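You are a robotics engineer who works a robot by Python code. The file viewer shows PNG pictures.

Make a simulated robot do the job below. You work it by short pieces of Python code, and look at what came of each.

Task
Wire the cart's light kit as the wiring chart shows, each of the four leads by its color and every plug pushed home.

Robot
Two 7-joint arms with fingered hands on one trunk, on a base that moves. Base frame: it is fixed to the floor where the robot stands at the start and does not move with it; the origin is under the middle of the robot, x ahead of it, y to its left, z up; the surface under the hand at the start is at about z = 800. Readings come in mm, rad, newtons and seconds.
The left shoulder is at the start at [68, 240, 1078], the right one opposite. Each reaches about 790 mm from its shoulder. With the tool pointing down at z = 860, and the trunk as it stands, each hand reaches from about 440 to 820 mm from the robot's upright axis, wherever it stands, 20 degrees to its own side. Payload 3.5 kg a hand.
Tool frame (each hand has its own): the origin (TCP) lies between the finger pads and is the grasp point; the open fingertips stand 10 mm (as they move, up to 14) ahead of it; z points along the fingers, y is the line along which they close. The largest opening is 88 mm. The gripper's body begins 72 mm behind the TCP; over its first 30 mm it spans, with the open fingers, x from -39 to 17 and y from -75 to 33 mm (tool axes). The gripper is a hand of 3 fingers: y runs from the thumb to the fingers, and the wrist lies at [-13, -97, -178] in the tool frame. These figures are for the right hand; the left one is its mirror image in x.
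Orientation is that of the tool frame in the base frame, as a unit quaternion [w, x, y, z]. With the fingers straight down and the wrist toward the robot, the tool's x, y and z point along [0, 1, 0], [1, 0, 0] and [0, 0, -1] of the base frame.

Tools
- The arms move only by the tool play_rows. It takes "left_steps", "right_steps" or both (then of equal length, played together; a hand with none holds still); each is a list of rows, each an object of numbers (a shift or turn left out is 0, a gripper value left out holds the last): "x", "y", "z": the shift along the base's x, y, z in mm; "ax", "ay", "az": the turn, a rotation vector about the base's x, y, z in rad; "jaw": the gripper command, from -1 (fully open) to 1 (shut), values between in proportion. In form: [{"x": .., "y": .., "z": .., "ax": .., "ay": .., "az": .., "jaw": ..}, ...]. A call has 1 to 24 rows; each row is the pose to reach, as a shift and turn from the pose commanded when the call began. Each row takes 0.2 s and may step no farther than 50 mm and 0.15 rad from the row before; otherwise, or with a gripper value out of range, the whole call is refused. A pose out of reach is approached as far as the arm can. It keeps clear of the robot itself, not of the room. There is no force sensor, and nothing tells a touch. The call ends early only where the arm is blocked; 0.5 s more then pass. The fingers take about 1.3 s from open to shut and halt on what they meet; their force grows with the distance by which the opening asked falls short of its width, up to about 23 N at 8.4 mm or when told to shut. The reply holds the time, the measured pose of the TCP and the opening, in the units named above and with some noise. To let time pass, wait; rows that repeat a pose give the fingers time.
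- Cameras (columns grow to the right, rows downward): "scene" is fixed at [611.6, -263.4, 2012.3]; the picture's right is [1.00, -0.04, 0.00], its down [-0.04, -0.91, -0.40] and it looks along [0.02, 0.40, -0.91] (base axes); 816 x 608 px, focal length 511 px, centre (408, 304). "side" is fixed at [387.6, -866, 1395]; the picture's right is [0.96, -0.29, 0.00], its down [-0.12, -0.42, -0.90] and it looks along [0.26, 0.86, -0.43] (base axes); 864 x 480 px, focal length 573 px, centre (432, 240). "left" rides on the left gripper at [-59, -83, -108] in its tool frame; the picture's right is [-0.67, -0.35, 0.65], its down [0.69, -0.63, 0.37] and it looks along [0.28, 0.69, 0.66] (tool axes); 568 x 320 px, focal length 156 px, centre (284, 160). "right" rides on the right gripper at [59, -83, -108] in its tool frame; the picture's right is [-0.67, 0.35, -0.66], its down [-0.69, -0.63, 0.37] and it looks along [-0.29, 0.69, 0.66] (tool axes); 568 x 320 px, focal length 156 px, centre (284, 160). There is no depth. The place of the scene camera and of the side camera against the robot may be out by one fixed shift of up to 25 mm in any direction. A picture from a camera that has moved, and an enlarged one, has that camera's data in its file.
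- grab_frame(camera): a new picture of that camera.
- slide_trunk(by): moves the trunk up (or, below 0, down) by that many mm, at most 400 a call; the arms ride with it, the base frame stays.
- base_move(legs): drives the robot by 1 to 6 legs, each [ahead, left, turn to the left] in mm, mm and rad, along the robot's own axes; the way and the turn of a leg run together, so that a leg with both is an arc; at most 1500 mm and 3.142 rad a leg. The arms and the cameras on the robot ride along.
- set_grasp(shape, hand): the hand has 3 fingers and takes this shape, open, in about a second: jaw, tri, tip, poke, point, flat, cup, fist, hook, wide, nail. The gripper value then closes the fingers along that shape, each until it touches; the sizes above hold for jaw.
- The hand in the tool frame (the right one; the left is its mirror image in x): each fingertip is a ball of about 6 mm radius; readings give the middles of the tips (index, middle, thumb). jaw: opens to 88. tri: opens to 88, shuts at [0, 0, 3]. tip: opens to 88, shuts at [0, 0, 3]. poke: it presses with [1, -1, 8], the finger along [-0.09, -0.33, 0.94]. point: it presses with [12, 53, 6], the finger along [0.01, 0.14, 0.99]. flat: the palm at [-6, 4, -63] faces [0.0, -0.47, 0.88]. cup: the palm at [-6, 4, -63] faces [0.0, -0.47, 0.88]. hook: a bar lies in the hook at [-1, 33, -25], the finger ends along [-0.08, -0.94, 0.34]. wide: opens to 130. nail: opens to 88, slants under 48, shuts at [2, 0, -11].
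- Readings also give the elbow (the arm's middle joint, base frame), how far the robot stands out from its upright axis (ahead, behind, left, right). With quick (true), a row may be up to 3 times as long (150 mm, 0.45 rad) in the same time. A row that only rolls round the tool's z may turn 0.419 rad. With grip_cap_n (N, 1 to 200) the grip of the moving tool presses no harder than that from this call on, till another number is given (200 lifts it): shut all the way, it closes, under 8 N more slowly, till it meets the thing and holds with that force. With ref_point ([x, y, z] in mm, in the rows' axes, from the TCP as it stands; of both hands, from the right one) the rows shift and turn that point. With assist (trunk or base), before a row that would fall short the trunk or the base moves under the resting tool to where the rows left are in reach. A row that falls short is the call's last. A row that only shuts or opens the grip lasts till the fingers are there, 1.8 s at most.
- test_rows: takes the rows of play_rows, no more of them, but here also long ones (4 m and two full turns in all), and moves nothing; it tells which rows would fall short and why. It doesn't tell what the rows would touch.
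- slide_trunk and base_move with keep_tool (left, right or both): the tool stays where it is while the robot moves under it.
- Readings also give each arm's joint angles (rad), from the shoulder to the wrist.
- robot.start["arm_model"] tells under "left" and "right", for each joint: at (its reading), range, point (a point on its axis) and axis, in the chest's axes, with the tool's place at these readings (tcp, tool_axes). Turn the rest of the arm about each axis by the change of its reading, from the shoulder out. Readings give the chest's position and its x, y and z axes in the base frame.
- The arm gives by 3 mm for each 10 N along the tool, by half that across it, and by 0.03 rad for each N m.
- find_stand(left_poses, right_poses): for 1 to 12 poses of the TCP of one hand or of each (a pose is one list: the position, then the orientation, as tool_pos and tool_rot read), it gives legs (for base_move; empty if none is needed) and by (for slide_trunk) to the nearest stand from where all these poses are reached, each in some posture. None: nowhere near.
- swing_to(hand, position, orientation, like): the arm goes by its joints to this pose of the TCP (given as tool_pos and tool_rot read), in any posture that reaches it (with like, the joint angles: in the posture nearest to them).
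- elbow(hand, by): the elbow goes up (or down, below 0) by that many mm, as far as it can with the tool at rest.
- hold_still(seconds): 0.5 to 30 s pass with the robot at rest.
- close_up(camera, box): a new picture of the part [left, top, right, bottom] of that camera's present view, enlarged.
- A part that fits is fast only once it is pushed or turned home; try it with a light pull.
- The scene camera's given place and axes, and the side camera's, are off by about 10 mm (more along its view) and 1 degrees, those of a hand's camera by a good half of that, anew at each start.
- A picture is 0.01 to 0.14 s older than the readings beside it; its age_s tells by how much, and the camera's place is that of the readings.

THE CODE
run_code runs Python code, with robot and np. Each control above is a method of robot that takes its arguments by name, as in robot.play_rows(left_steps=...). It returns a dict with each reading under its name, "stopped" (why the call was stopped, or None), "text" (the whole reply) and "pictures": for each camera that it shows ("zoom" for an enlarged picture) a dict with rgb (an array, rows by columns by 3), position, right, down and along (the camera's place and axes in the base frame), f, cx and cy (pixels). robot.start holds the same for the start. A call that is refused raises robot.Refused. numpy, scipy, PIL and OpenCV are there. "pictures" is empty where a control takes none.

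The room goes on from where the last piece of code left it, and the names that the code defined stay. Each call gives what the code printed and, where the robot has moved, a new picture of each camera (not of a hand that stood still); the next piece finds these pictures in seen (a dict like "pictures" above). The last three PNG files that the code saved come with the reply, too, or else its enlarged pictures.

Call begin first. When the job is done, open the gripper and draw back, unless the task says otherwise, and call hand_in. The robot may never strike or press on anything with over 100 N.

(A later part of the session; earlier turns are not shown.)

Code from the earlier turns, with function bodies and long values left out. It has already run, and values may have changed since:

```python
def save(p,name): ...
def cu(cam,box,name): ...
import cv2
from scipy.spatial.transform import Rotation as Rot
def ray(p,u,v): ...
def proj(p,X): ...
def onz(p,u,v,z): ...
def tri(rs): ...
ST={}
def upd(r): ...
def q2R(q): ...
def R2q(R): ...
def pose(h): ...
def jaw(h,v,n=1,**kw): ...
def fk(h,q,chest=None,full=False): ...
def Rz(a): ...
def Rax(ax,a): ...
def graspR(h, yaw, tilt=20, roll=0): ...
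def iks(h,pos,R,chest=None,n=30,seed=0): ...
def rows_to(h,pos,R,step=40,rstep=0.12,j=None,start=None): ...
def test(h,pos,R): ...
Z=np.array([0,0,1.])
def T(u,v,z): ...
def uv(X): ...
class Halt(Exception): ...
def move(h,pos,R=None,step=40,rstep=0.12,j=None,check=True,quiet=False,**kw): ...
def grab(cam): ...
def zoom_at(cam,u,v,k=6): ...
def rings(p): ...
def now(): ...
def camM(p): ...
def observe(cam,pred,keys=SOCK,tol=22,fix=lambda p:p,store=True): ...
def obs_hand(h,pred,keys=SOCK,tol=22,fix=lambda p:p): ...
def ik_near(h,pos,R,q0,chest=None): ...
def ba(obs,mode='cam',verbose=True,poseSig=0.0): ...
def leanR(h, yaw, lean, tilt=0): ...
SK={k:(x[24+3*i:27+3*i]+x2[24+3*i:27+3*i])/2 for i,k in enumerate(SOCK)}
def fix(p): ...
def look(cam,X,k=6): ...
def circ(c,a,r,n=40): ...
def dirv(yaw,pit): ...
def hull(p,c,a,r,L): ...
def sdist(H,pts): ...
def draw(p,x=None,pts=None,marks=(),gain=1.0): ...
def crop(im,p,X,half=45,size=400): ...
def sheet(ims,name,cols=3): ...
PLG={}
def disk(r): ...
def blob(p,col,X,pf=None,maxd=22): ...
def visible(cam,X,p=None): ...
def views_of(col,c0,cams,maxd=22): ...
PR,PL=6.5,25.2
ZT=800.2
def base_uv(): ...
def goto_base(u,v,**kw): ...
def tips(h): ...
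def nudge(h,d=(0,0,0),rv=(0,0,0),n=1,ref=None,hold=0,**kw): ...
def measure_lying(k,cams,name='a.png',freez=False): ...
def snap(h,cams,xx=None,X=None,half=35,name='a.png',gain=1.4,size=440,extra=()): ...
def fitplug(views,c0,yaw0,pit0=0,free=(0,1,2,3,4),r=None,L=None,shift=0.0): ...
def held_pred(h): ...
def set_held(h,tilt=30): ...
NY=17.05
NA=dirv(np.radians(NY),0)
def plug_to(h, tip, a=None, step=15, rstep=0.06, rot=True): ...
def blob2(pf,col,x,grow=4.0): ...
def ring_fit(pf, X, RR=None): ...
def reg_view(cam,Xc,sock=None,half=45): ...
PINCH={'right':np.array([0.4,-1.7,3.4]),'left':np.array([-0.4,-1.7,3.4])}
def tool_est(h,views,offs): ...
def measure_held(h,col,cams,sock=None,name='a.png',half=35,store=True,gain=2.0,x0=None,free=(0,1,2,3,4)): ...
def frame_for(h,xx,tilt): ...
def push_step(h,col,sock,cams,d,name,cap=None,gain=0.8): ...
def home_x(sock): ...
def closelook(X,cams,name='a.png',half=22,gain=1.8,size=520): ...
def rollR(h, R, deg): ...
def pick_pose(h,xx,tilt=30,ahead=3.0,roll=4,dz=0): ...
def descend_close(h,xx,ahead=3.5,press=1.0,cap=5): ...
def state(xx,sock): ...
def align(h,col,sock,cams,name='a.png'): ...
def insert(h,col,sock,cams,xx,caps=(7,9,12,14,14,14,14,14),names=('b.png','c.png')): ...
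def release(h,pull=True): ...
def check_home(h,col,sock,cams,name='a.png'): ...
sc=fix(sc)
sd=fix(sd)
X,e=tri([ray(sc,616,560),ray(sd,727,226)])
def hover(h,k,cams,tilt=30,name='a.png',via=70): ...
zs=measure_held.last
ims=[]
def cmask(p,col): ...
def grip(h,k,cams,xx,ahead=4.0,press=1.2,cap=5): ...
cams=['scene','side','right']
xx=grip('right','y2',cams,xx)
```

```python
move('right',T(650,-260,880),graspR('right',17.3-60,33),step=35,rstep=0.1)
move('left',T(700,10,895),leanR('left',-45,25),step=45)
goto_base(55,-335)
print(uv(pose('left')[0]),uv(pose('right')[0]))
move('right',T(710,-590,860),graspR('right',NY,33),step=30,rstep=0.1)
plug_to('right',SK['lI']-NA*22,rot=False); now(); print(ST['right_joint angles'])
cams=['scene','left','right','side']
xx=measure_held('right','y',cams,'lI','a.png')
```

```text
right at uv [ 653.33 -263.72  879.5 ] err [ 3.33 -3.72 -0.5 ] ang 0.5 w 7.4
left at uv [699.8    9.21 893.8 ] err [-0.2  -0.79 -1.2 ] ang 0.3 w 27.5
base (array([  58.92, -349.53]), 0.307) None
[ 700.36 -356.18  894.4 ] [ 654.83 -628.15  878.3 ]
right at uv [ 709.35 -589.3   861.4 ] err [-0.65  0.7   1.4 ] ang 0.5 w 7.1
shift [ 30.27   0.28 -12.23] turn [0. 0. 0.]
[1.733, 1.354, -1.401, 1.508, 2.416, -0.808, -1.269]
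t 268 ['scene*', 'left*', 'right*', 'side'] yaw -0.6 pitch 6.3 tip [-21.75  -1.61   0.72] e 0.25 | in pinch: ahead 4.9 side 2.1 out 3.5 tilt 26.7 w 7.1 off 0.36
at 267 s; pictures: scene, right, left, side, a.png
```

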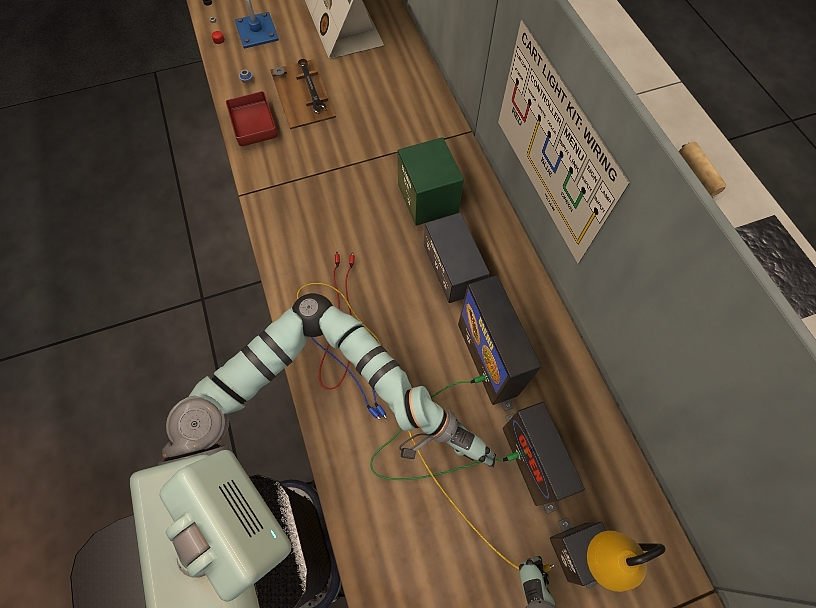

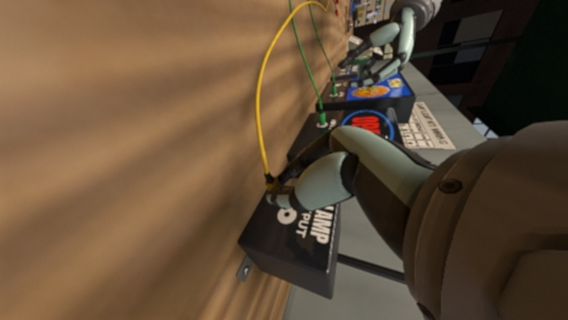

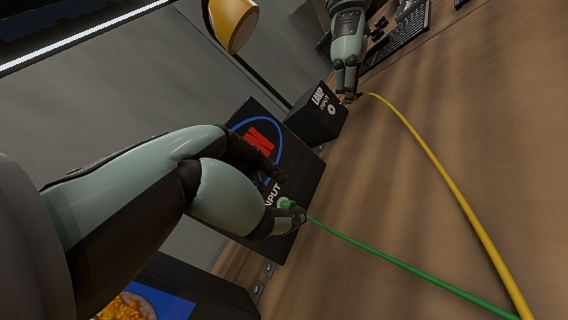

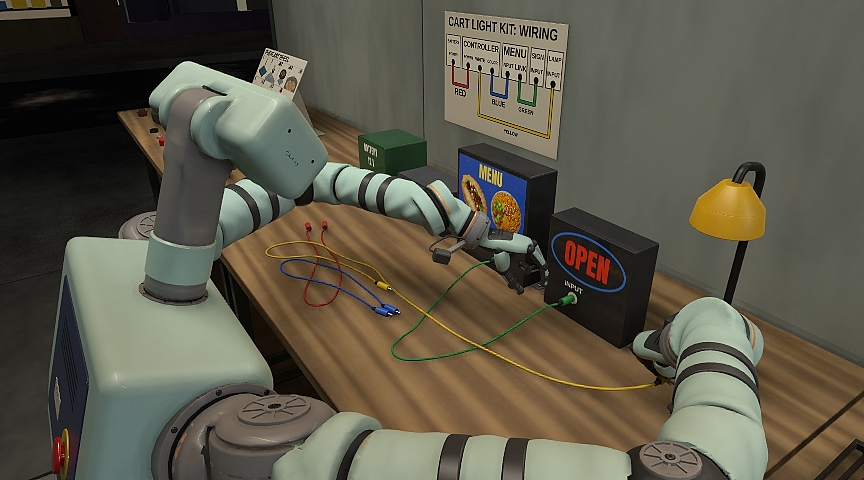

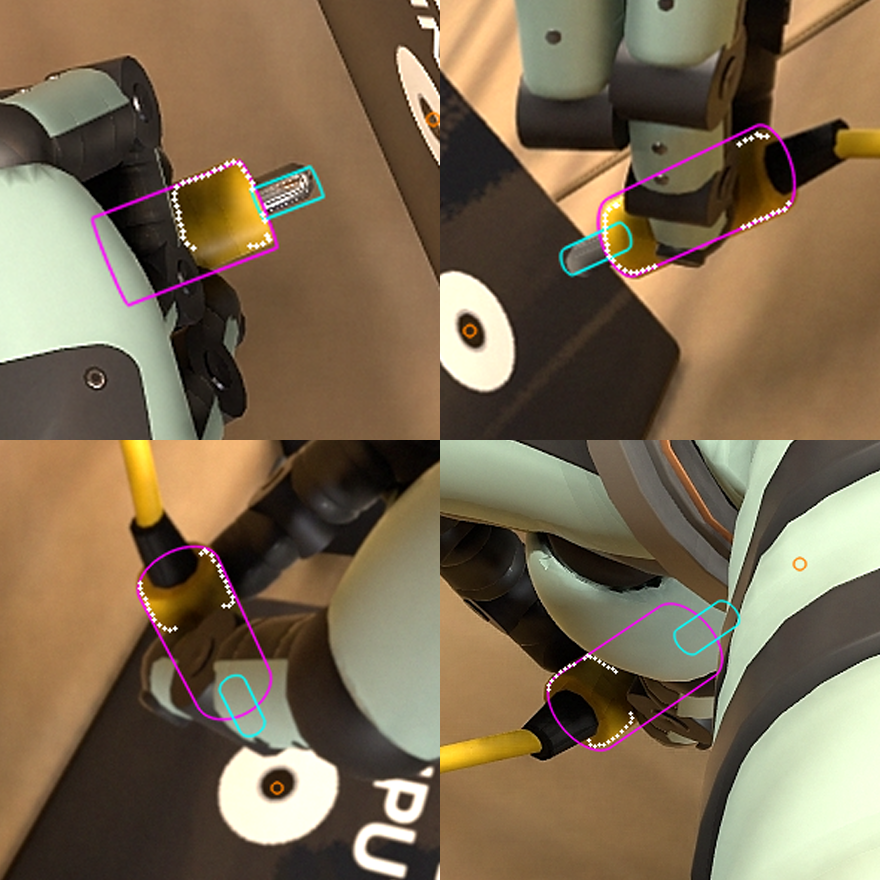

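```python
def reseat(h,col,cams,tilt=33):
    p,R=pose(h); x=held_pred(h)
    Rn=rollR(h,graspR(h,np.degrees(x[3]),tilt),4); rv=Rot.from_matrix(Rn@R.T).as_rotvec()
    pin=p+R@PINCH[h]; dz=(ZT+PR)-pin[2]
    nudge(h,Z*(dz+6)-NA*5,rv,n=3,ref=pin-p)
    nudge(h,-Z*7.5,n=4,grip_cap_n=1.5,hold=2); now()
    print('rest',uv(pose(h)[0]),[uv(t)[2].round(1) for t in tips(h)[[0,2]]])
    x=held_pred(h); x[2]=ZT+PR; x[4]=0
    measure_held(h,col,cams,None,'a.png',x0=x)
    nudge(h,Z*0,n=2,grip_cap_n=4)
    nudge(h,Z*39,n=3); now()
reseat('right','y',cams)
xx=measure_held('right','y',cams,'lI','b.png')
```

```text
rest [ 735.51 -589.38  808.8 ] [np.float64(805.9), np.float64(807.2)]
t 271 ['scene', 'left', 'right', 'side'] yaw -3.7 pitch -2.6 tip [ 762.62 -588.    804.62] e 0.29 | in pinch: ahead 3.5 side 4.5 out 1.8 tilt 35.5 w 6.6 off 0.51
t 273 ['scene*', 'left*', 'right*', 'side'] yaw -2.9 pitch -3.1 tip [-26.29  -1.    -3.26] e 0.27 | in pinch: ahead 4.9 side 2.7 out 2.0 tilt 35.9 w 7.6 off 0.3
at 273 s; pictures: scene, right, side, a.png, b.png
```

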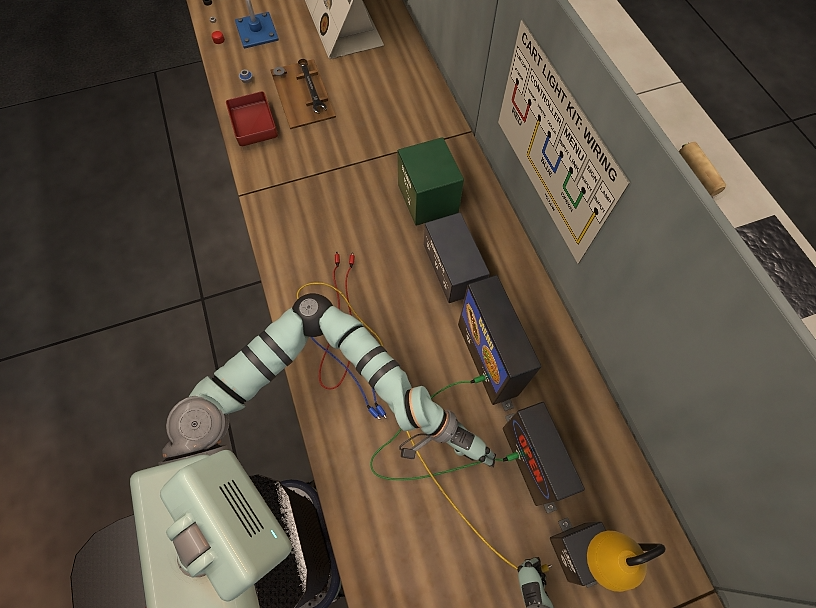

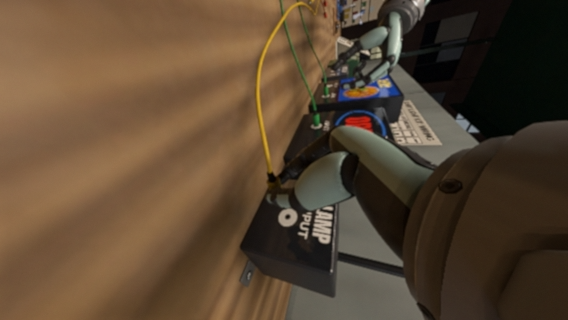

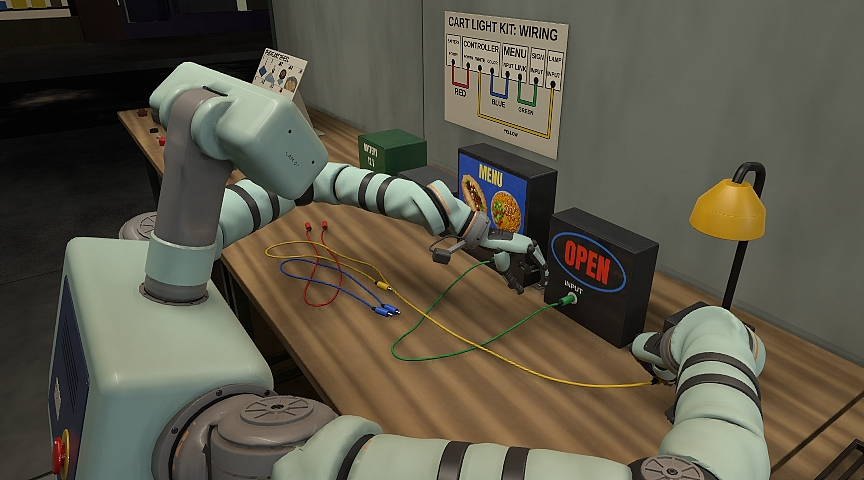

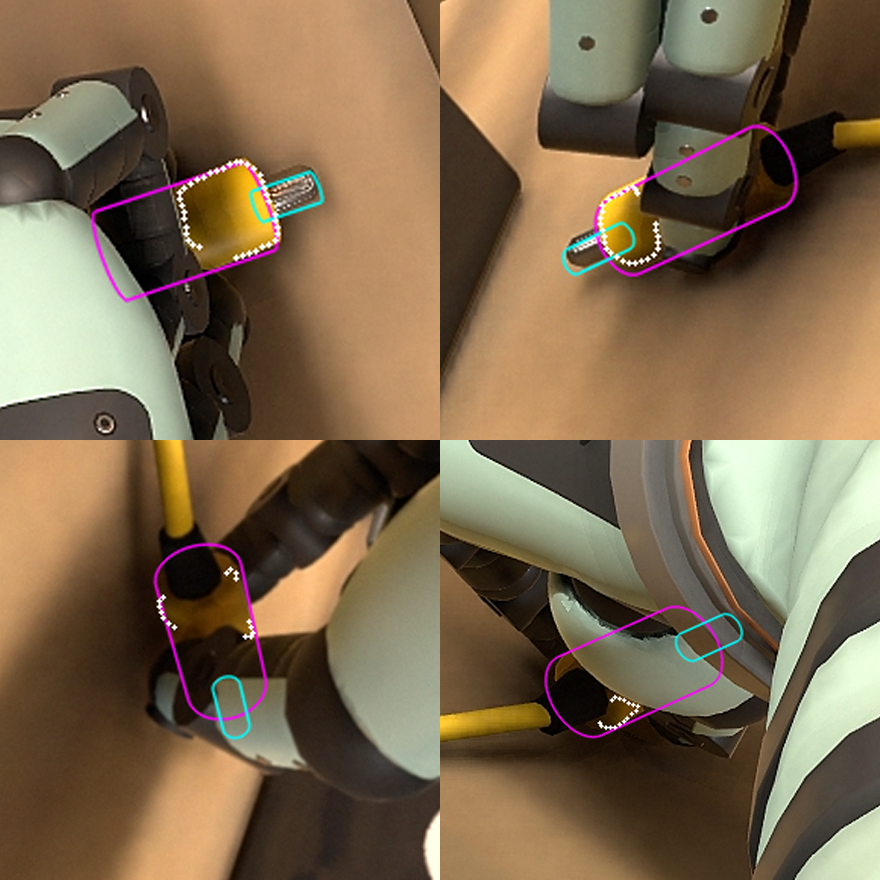

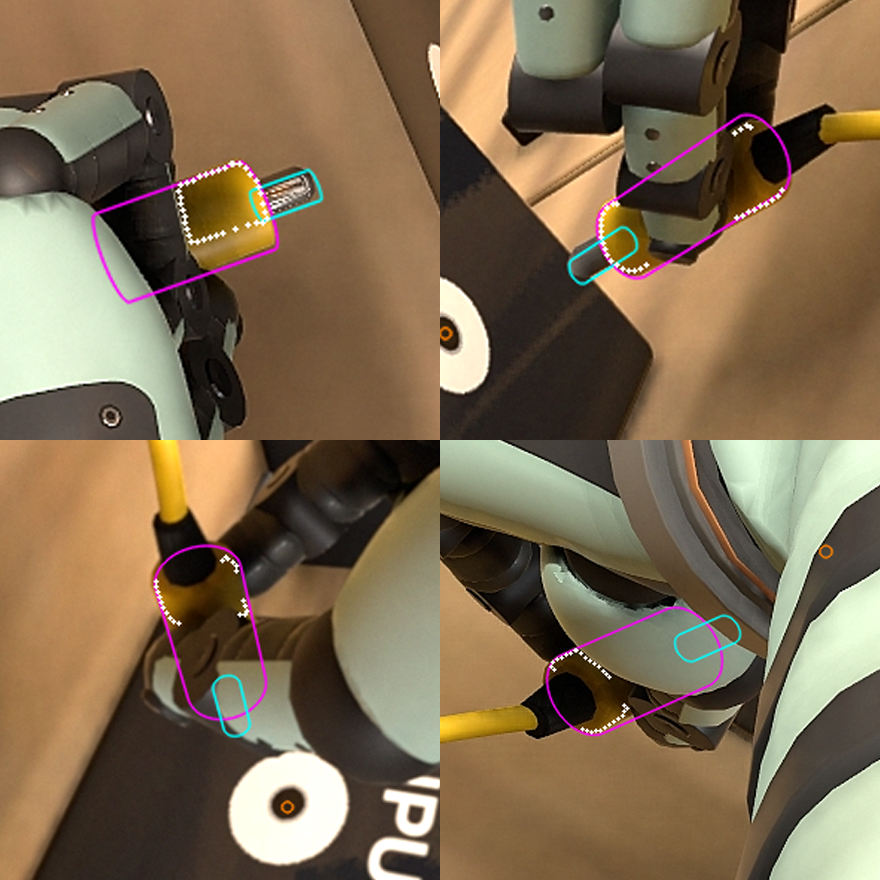

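```python
YTH=0.44
def cmask(p,col):
    im=cv2.GaussianBlur(np.asarray(p['rgb']).astype(np.float32),(0,0),1.1); r,g,b=im[...,0],im[...,1],im[...,2]
    if col=='g': m=(g-r>0.14*g+1.5)&(g-b>0.22*g+1.5)
    if col=='b': m=(b-r>0.2*b+3)&(b-g>0.15*b+2)
    if col=='r': m=(g<0.44*r)&(b<0.5*r)&(r>28)&(np.abs(g-b)<0.14*r)
    if col=='y':
        s=(g-b)/(r+1); m=((s>YTH)|((s>0.43)&(r>165)))&(r>18)&(r>g)
    return m.astype(np.uint8)
xx=measure_held('right','y',cams,'lI',None)
def insert(h,col,sock,cams,xx,caps=(6,8,11,13,14,14,14,14),names=('b.png','c.png'),outmax=3.6):
    dep,lat,ang,out=state(xx,sock)
    for i,cap in enumerate(caps):
        e=xx[:3]-SK[sock]; lc=e-NA*(e@NA)
        if i==0: d=NA*(3.0-dep)-lat+Z*0.2
        else: d=NA*min(3.0,max(1.6,10.0-dep))-0.8*lc*(dep<8)+Z*0.2*(dep<8)
        nudge(h,d,n=2,grip_cap_n=cap); now()
        xx=measure_held(h,col,cams,sock,names[0] if i==0 else names[1]); old=dep
        dep,lat,ang,out=state(xx,sock)
        if dep>8.4 and dep-old<0.7: return xx,True
        if ang>9 or out>outmax or np.linalg.norm(lat)>2.2: print('HALT'); return xx,False
    return xx,False
xx,ok=align('right','y','lI',cams)
if ok: xx,ok=insert('right','y','lI',cams,xx)
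print(ok,ST['right_fingertips'])
```

```text
t 273 ['scene*', 'left*', 'right*', 'side'] yaw -3.4 pitch 0.3 tip [-26.21  -0.72  -1.75] e 0.17 | in pinch: ahead 4.6 side 3.3 out 2.4 tilt 32.5 w 7.6 off 0.23
shift [22.71  0.73  1.75] turn [0.   0.3  3.37]
t 274 ['scene*', 'left*', 'right*'] yaw 3.5 pitch 5.0 tip [-2.1   1.34  0.88] e 0.18 | in pinch: ahead 4.8 side 3.5 out 4.4 tilt 27.9 w 7.6 off 0.45
False [[1.3, 10.6, 2.2], [-6.7, -2.6, -45.1], [0.4, -10.8, 2.6]]
at 277 s; pictures: scene, right, side, a.png
```

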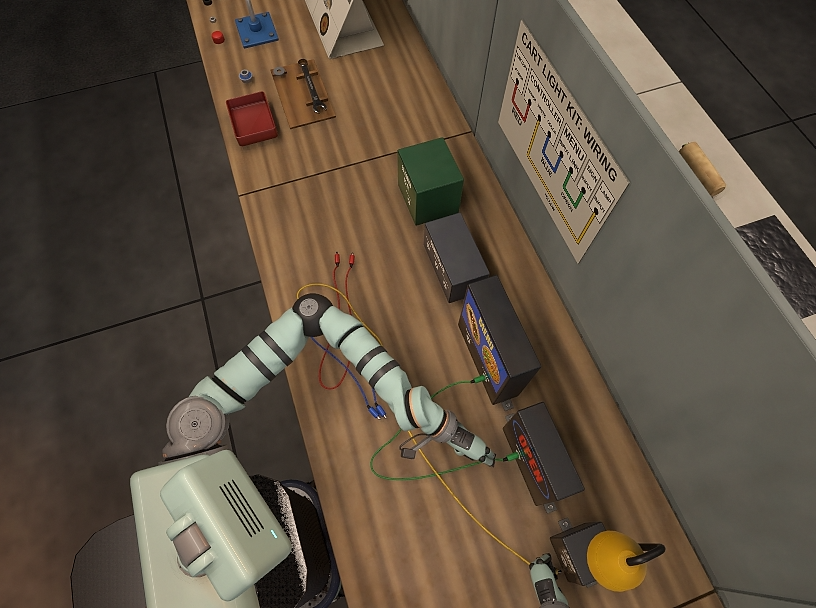

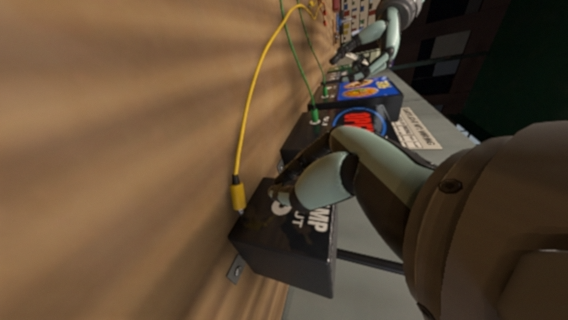

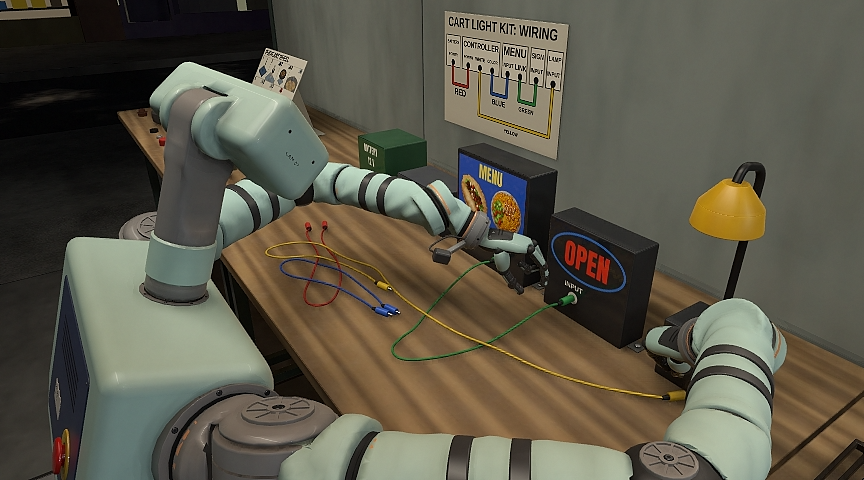

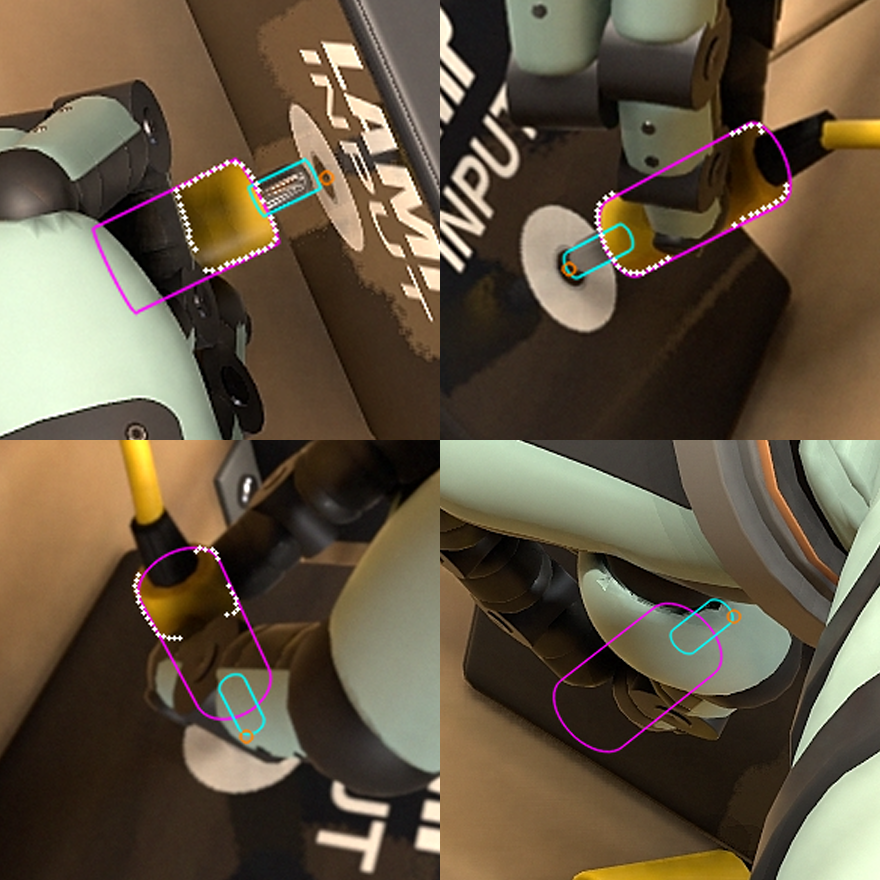

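```python
print(ST['right_fingertips'],ST['right_grip_width'])
nudge('right',-NA*50+Z*50,n=3); jaw('right',0.3,1); now()
print(ST['right_fingertips'],ST['right_grip_width'])
YTH=0.52
PLG['y2']=np.r_[T(750,-590,806.7),np.radians(17.3-40),0,PR,PL]
PLG['y2']=measure_lying('y2',['scene','left','right','side'])
```

```text
[[1.3, 10.6, 2.2], [-6.7, -2.6, -45.1], [0.4, -10.8, 2.6]] 7.6
[[0.6, 21.5, 4.4], [-7.1, -3.4, -39.8], [0.3, -21.8, 2.4]] 28.5
   left [ 762.59 -600.48  806.7 ] -23.8 0.18
   side [ 750.32 -593.43  806.7 ] -23.1 0.21
y2 [ 762.74 -599.36  806.7 ] -28.7 0.33
at 280 s; pictures: scene, right, side, a.png
```

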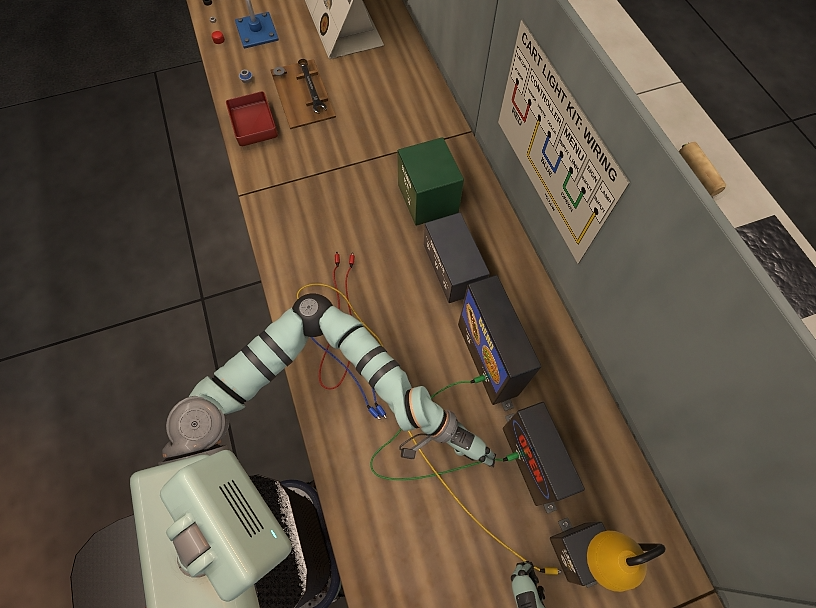

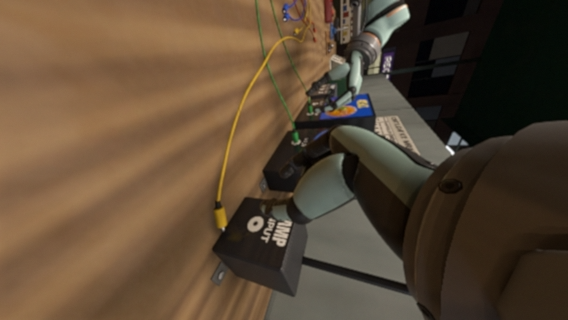

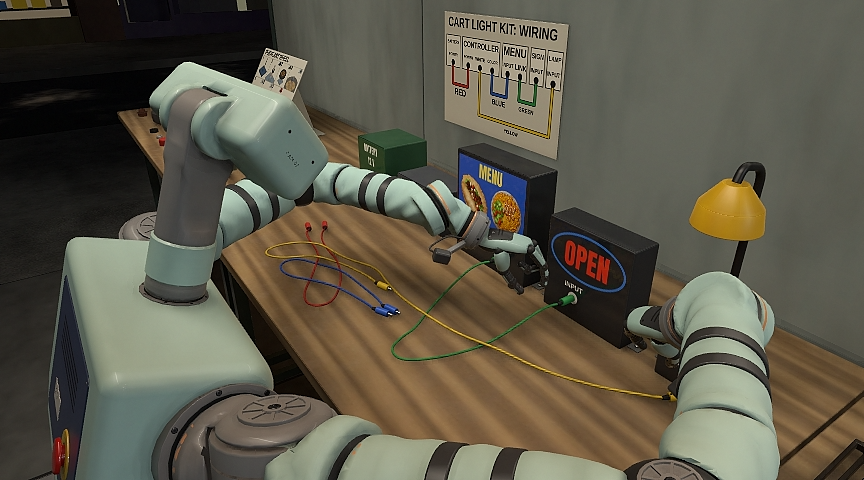

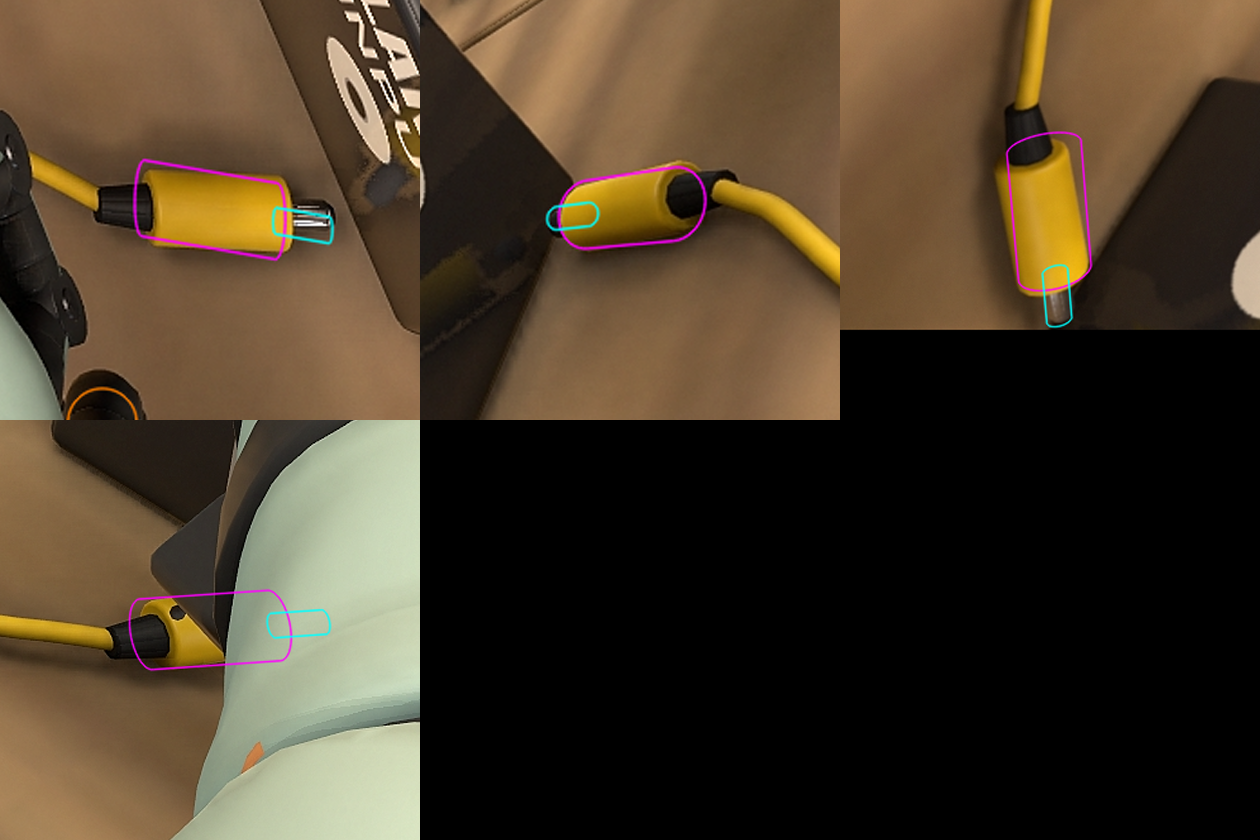

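```python
x0=PLG['y2'].copy(); x0[3]=np.radians(17.3-22)
PLG['y2']=measure_held('right','y',['scene','left','right'],None,None,store=False,x0=x0,free=(0,1,3))
move('right',T(690,-600,890),graspR('right',17.3-80,0))
ims=[]
for sh in ['tip','nail']:
    upd(robot.set_grasp(shape=sh,hand='right')); jaw('right',0.72,2,grip_cap_n=200); now(); print(sh,ST['right_fingertips'],ST['right_grip_width'])
    X=tips('right')[[0,2]].mean(0)
    for c in ['left','side','right']:
        z=reg_view(c,X,None,35)
        if z is not None: ims.append(crop(draw(z,marks=[(X,6.5)],gain=2.0),z,X+Z*10,35,440))
sheet(ims,'a.png',3)
```

```text
t 280 ['scene', 'left', 'right'] yaw -21.5 pitch 0.0 tip [ 784.44 -609.12  806.7 ] e 0.19 | in pinch: ahead 53.5 side -18.3 out 88.6 tilt 28.2 w 28.5 off 0.78
right at uv [ 688.19 -600.73  889.9 ] err [-1.81 -0.73 -0.1 ] ang 0.4 w 28.5
tip [[-0.8, 12.1, 3.9], [-6.3, -2.6, -40.5], [0.7, -12.8, 2.9]] 10.8
nail [[1.9, 11.9, -10.0], [-7.0, -2.5, -39.5], [2.2, -12.8, -11.1]] 11.0
at 290 s; pictures: scene, right, side, a.png
```

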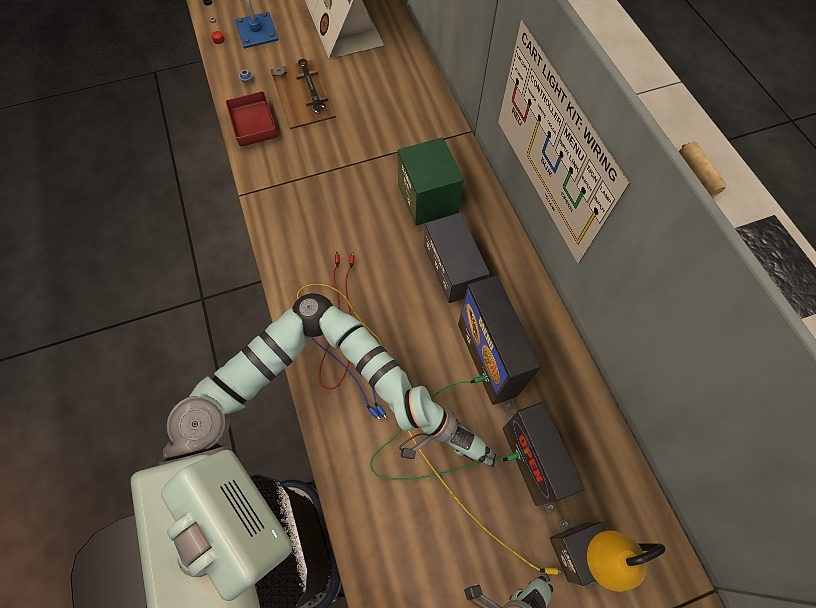

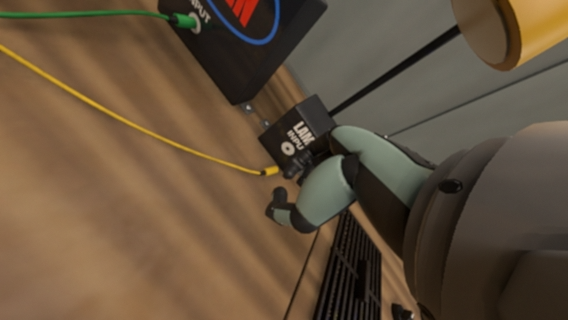

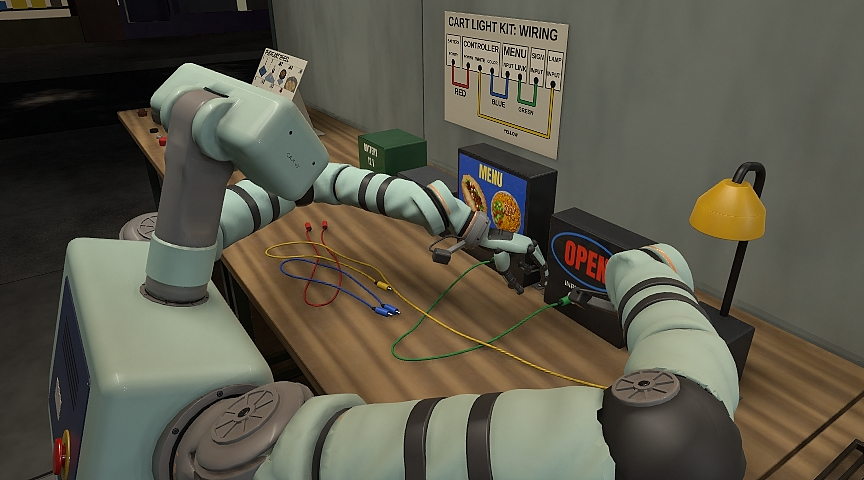

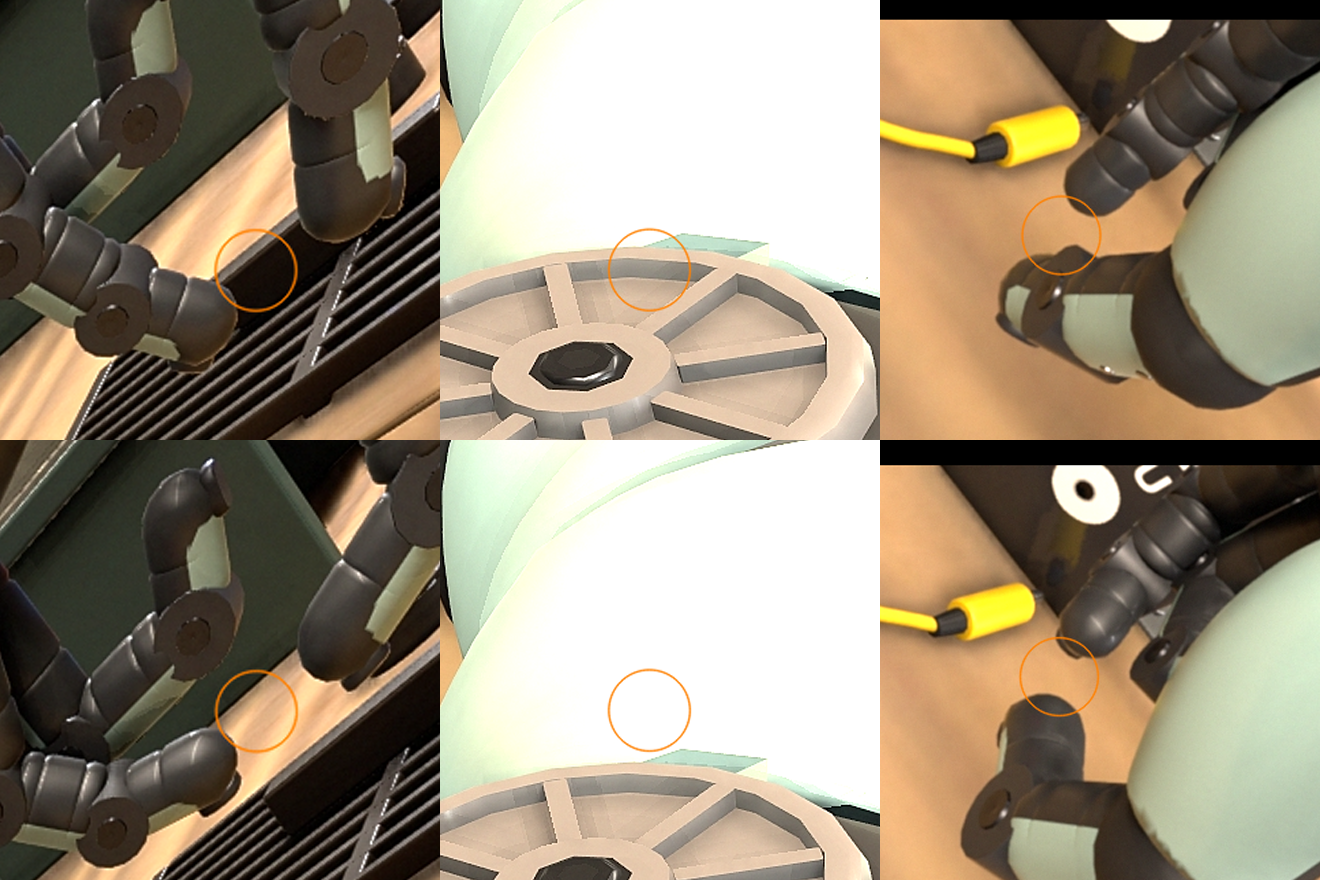

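```python
upd(robot.set_grasp(shape='tip',hand='right')); jaw('right',0.42,1)
gp,gR=pick_pose('right',PLG['y2'],33)
move('right',gp+Z*60-NA*40,gR)
move('right',gp+Z*35-NA*10,gR,step=20)
cams=['scene','left','right']
xx=hover('right','y2',cams,33,via=22)
```

```text
right at uv [ 720.35 -597.02  867.9 ] err [ 0.55  0.51 -1.98] ang 0.4 w 25.8
right at uv [ 751.05 -596.32  846.1 ] err [1.25 1.35 1.22] ang 0.5 w 25.8
[1.817, 1.333, -1.637, 1.593, 1.819, -0.422, -0.613]
t 299 ['scene', 'left', 'right'] yaw -19.4 pitch 0.0 tip [ 785.19 -607.74  806.7 ] e 0.24 | in pinch: ahead 5.0 side -0.1 out 11.0 tilt 33.4 w 25.8 off 0.38
at 299 s; pictures: scene, right, side, a.png
```

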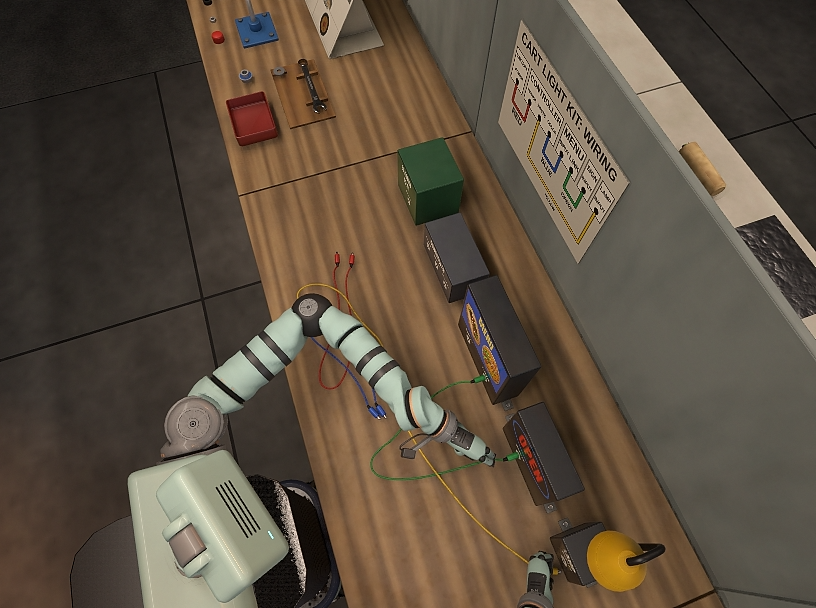

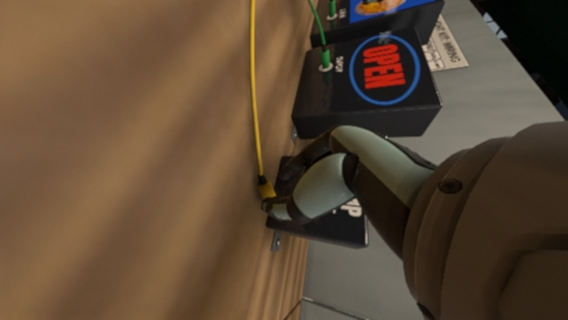

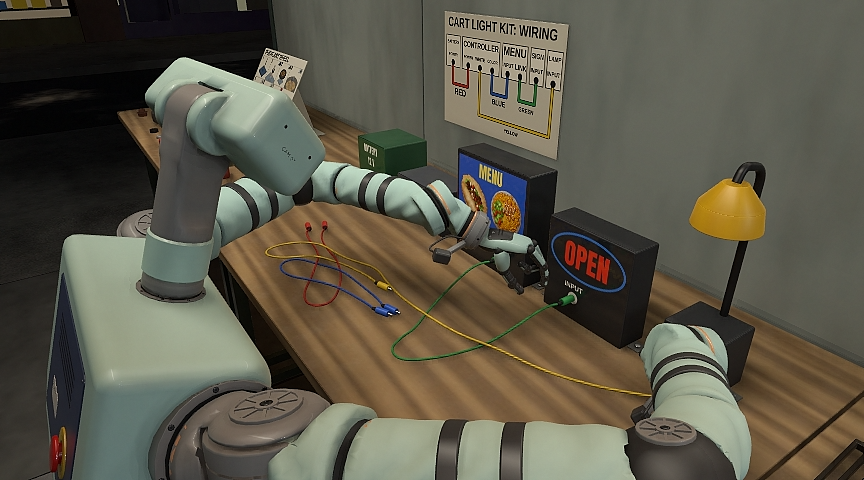

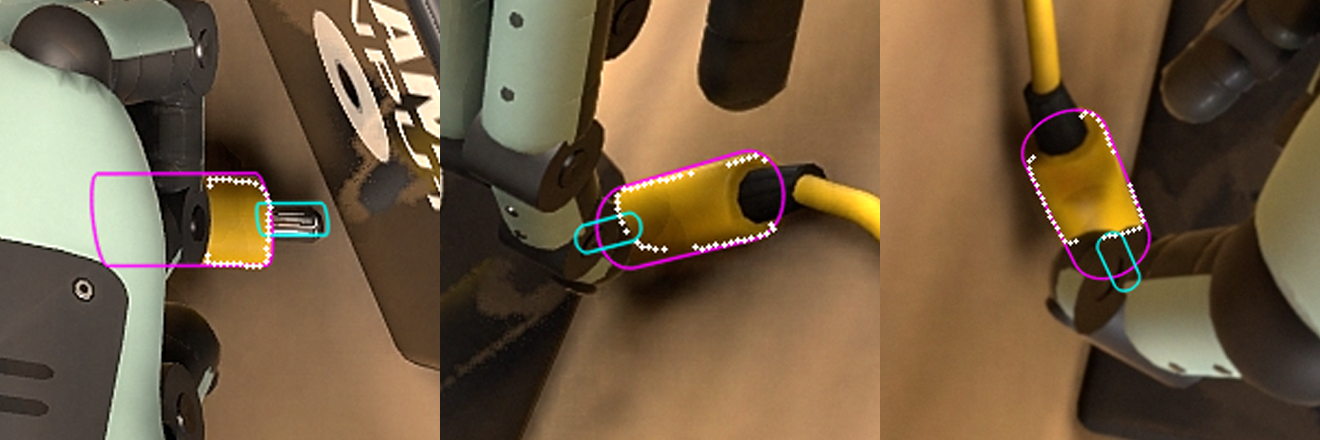

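```python
def grip(h,k,cams,xx,ahead=4.5,press=2.2,cap=7,lift=(0,0,24)):
    a=dirv(xx[3],0)
    nudge(h,measure_held.d-a*ahead+Z*4,n=2); now()
    xx=measure_held(h,k[0],cams,None,None,store=False,x0=xx,free=(0,1,3))
    d=measure_held.d-a*ahead; f0=np.array(ST[h+'_fingertips'])
    nudge(h,d*np.array([1,1,0]),n=1); nudge(h,Z*(max(d[2],-6)-press),n=2); now()
    print('down',uv(pose(h)[0]),[uv(t)[2].round(1) for t in tips(h)[[0,2]]],(np.array(ST[h+'_fingertips'])-f0)[[0,2]].ravel())
    jaw(h,1,1,grip_cap_n=cap); now()
    print('shut',uv(pose(h)[0]),[uv(t)[2].round(1) for t in tips(h)[[0,2]]],ST[h+'_fingertips'])
    measure_held(h,k[0],cams,None,'a.png',x0=xx)
    nudge(h,Z*6,n=1); nudge(h,T(*lift)-Z*6,n=2,grip_cap_n=cap+1.5); now()
    print('up',ST[h+'_fingertips'])
    return measure_held(h,k[0],cams,None,'b.png')
YTH=0.47
xx=grip('right','y2',cams,xx,lift=(-12,0,36))
YTH=0.44
plug_to('right',SK['lI']-NA*12,step=20,rstep=0.1); now()
cams=['scene','left','right','side']
xx=measure_held('right','y',cams,'lI','c.png')
```

```text
t 300 ['scene', 'left', 'right'] yaw -20.8 pitch 0.0 tip [ 784.89 -608.64  806.7 ] e 0.21 | in pinch: ahead 3.4 side -1.4 out 4.9 tilt 33.3 w 25.8 off 0.34
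down [ 756.8  -597.69  811.3 ] [np.float64(810.3), np.float64(807.9)] [ 0.   0.   0.  -0.8  0.6  1.1]
shut [ 757.74 -597.36  810.5 ] [np.float64(806.9), np.float64(809.1)] [[1.3, 9.2, 4.3], [-6.4, -3.0, -46.8], [-1.6, -11.1, 1.8]]
t 304 ['scene', 'left', 'right'] yaw -20.2 pitch 4.3 tip [ 784.47 -608.65  809.07] e 0.29 | in pinch: ahead 5.0 side 1.5 out 0.6 tilt 29.2 w 6.3 off 0.53
up [[0.6, 8.8, 2.8], [-7.1, -2.8, -45.9], [-2.0, -12.0, 3.2]]
t 306 ['scene', 'left', 'right'] yaw -16.6 pitch -5.7 tip [ 775.08 -608.34  836.62] e 0.25 | in pinch: ahead 5.7 side 1.6 out 0.7 tilt 39.2 w 6.8 off 0.35
shift [ 2.85 21.03  7.83] turn [-0.03 -5.82 16.56]
t 308 ['scene*', 'left*', 'right*', 'side'] yaw -3.8 pitch 6.6 tip [-11.72   0.57   4.09] e 0.16 | in pinch: ahead 6.8 side 1.9 out 1.7 tilt 32.3 w 6.6 off 0.31
at 308 s; pictures: scene, right, side, a.png, b.png, c.png
```

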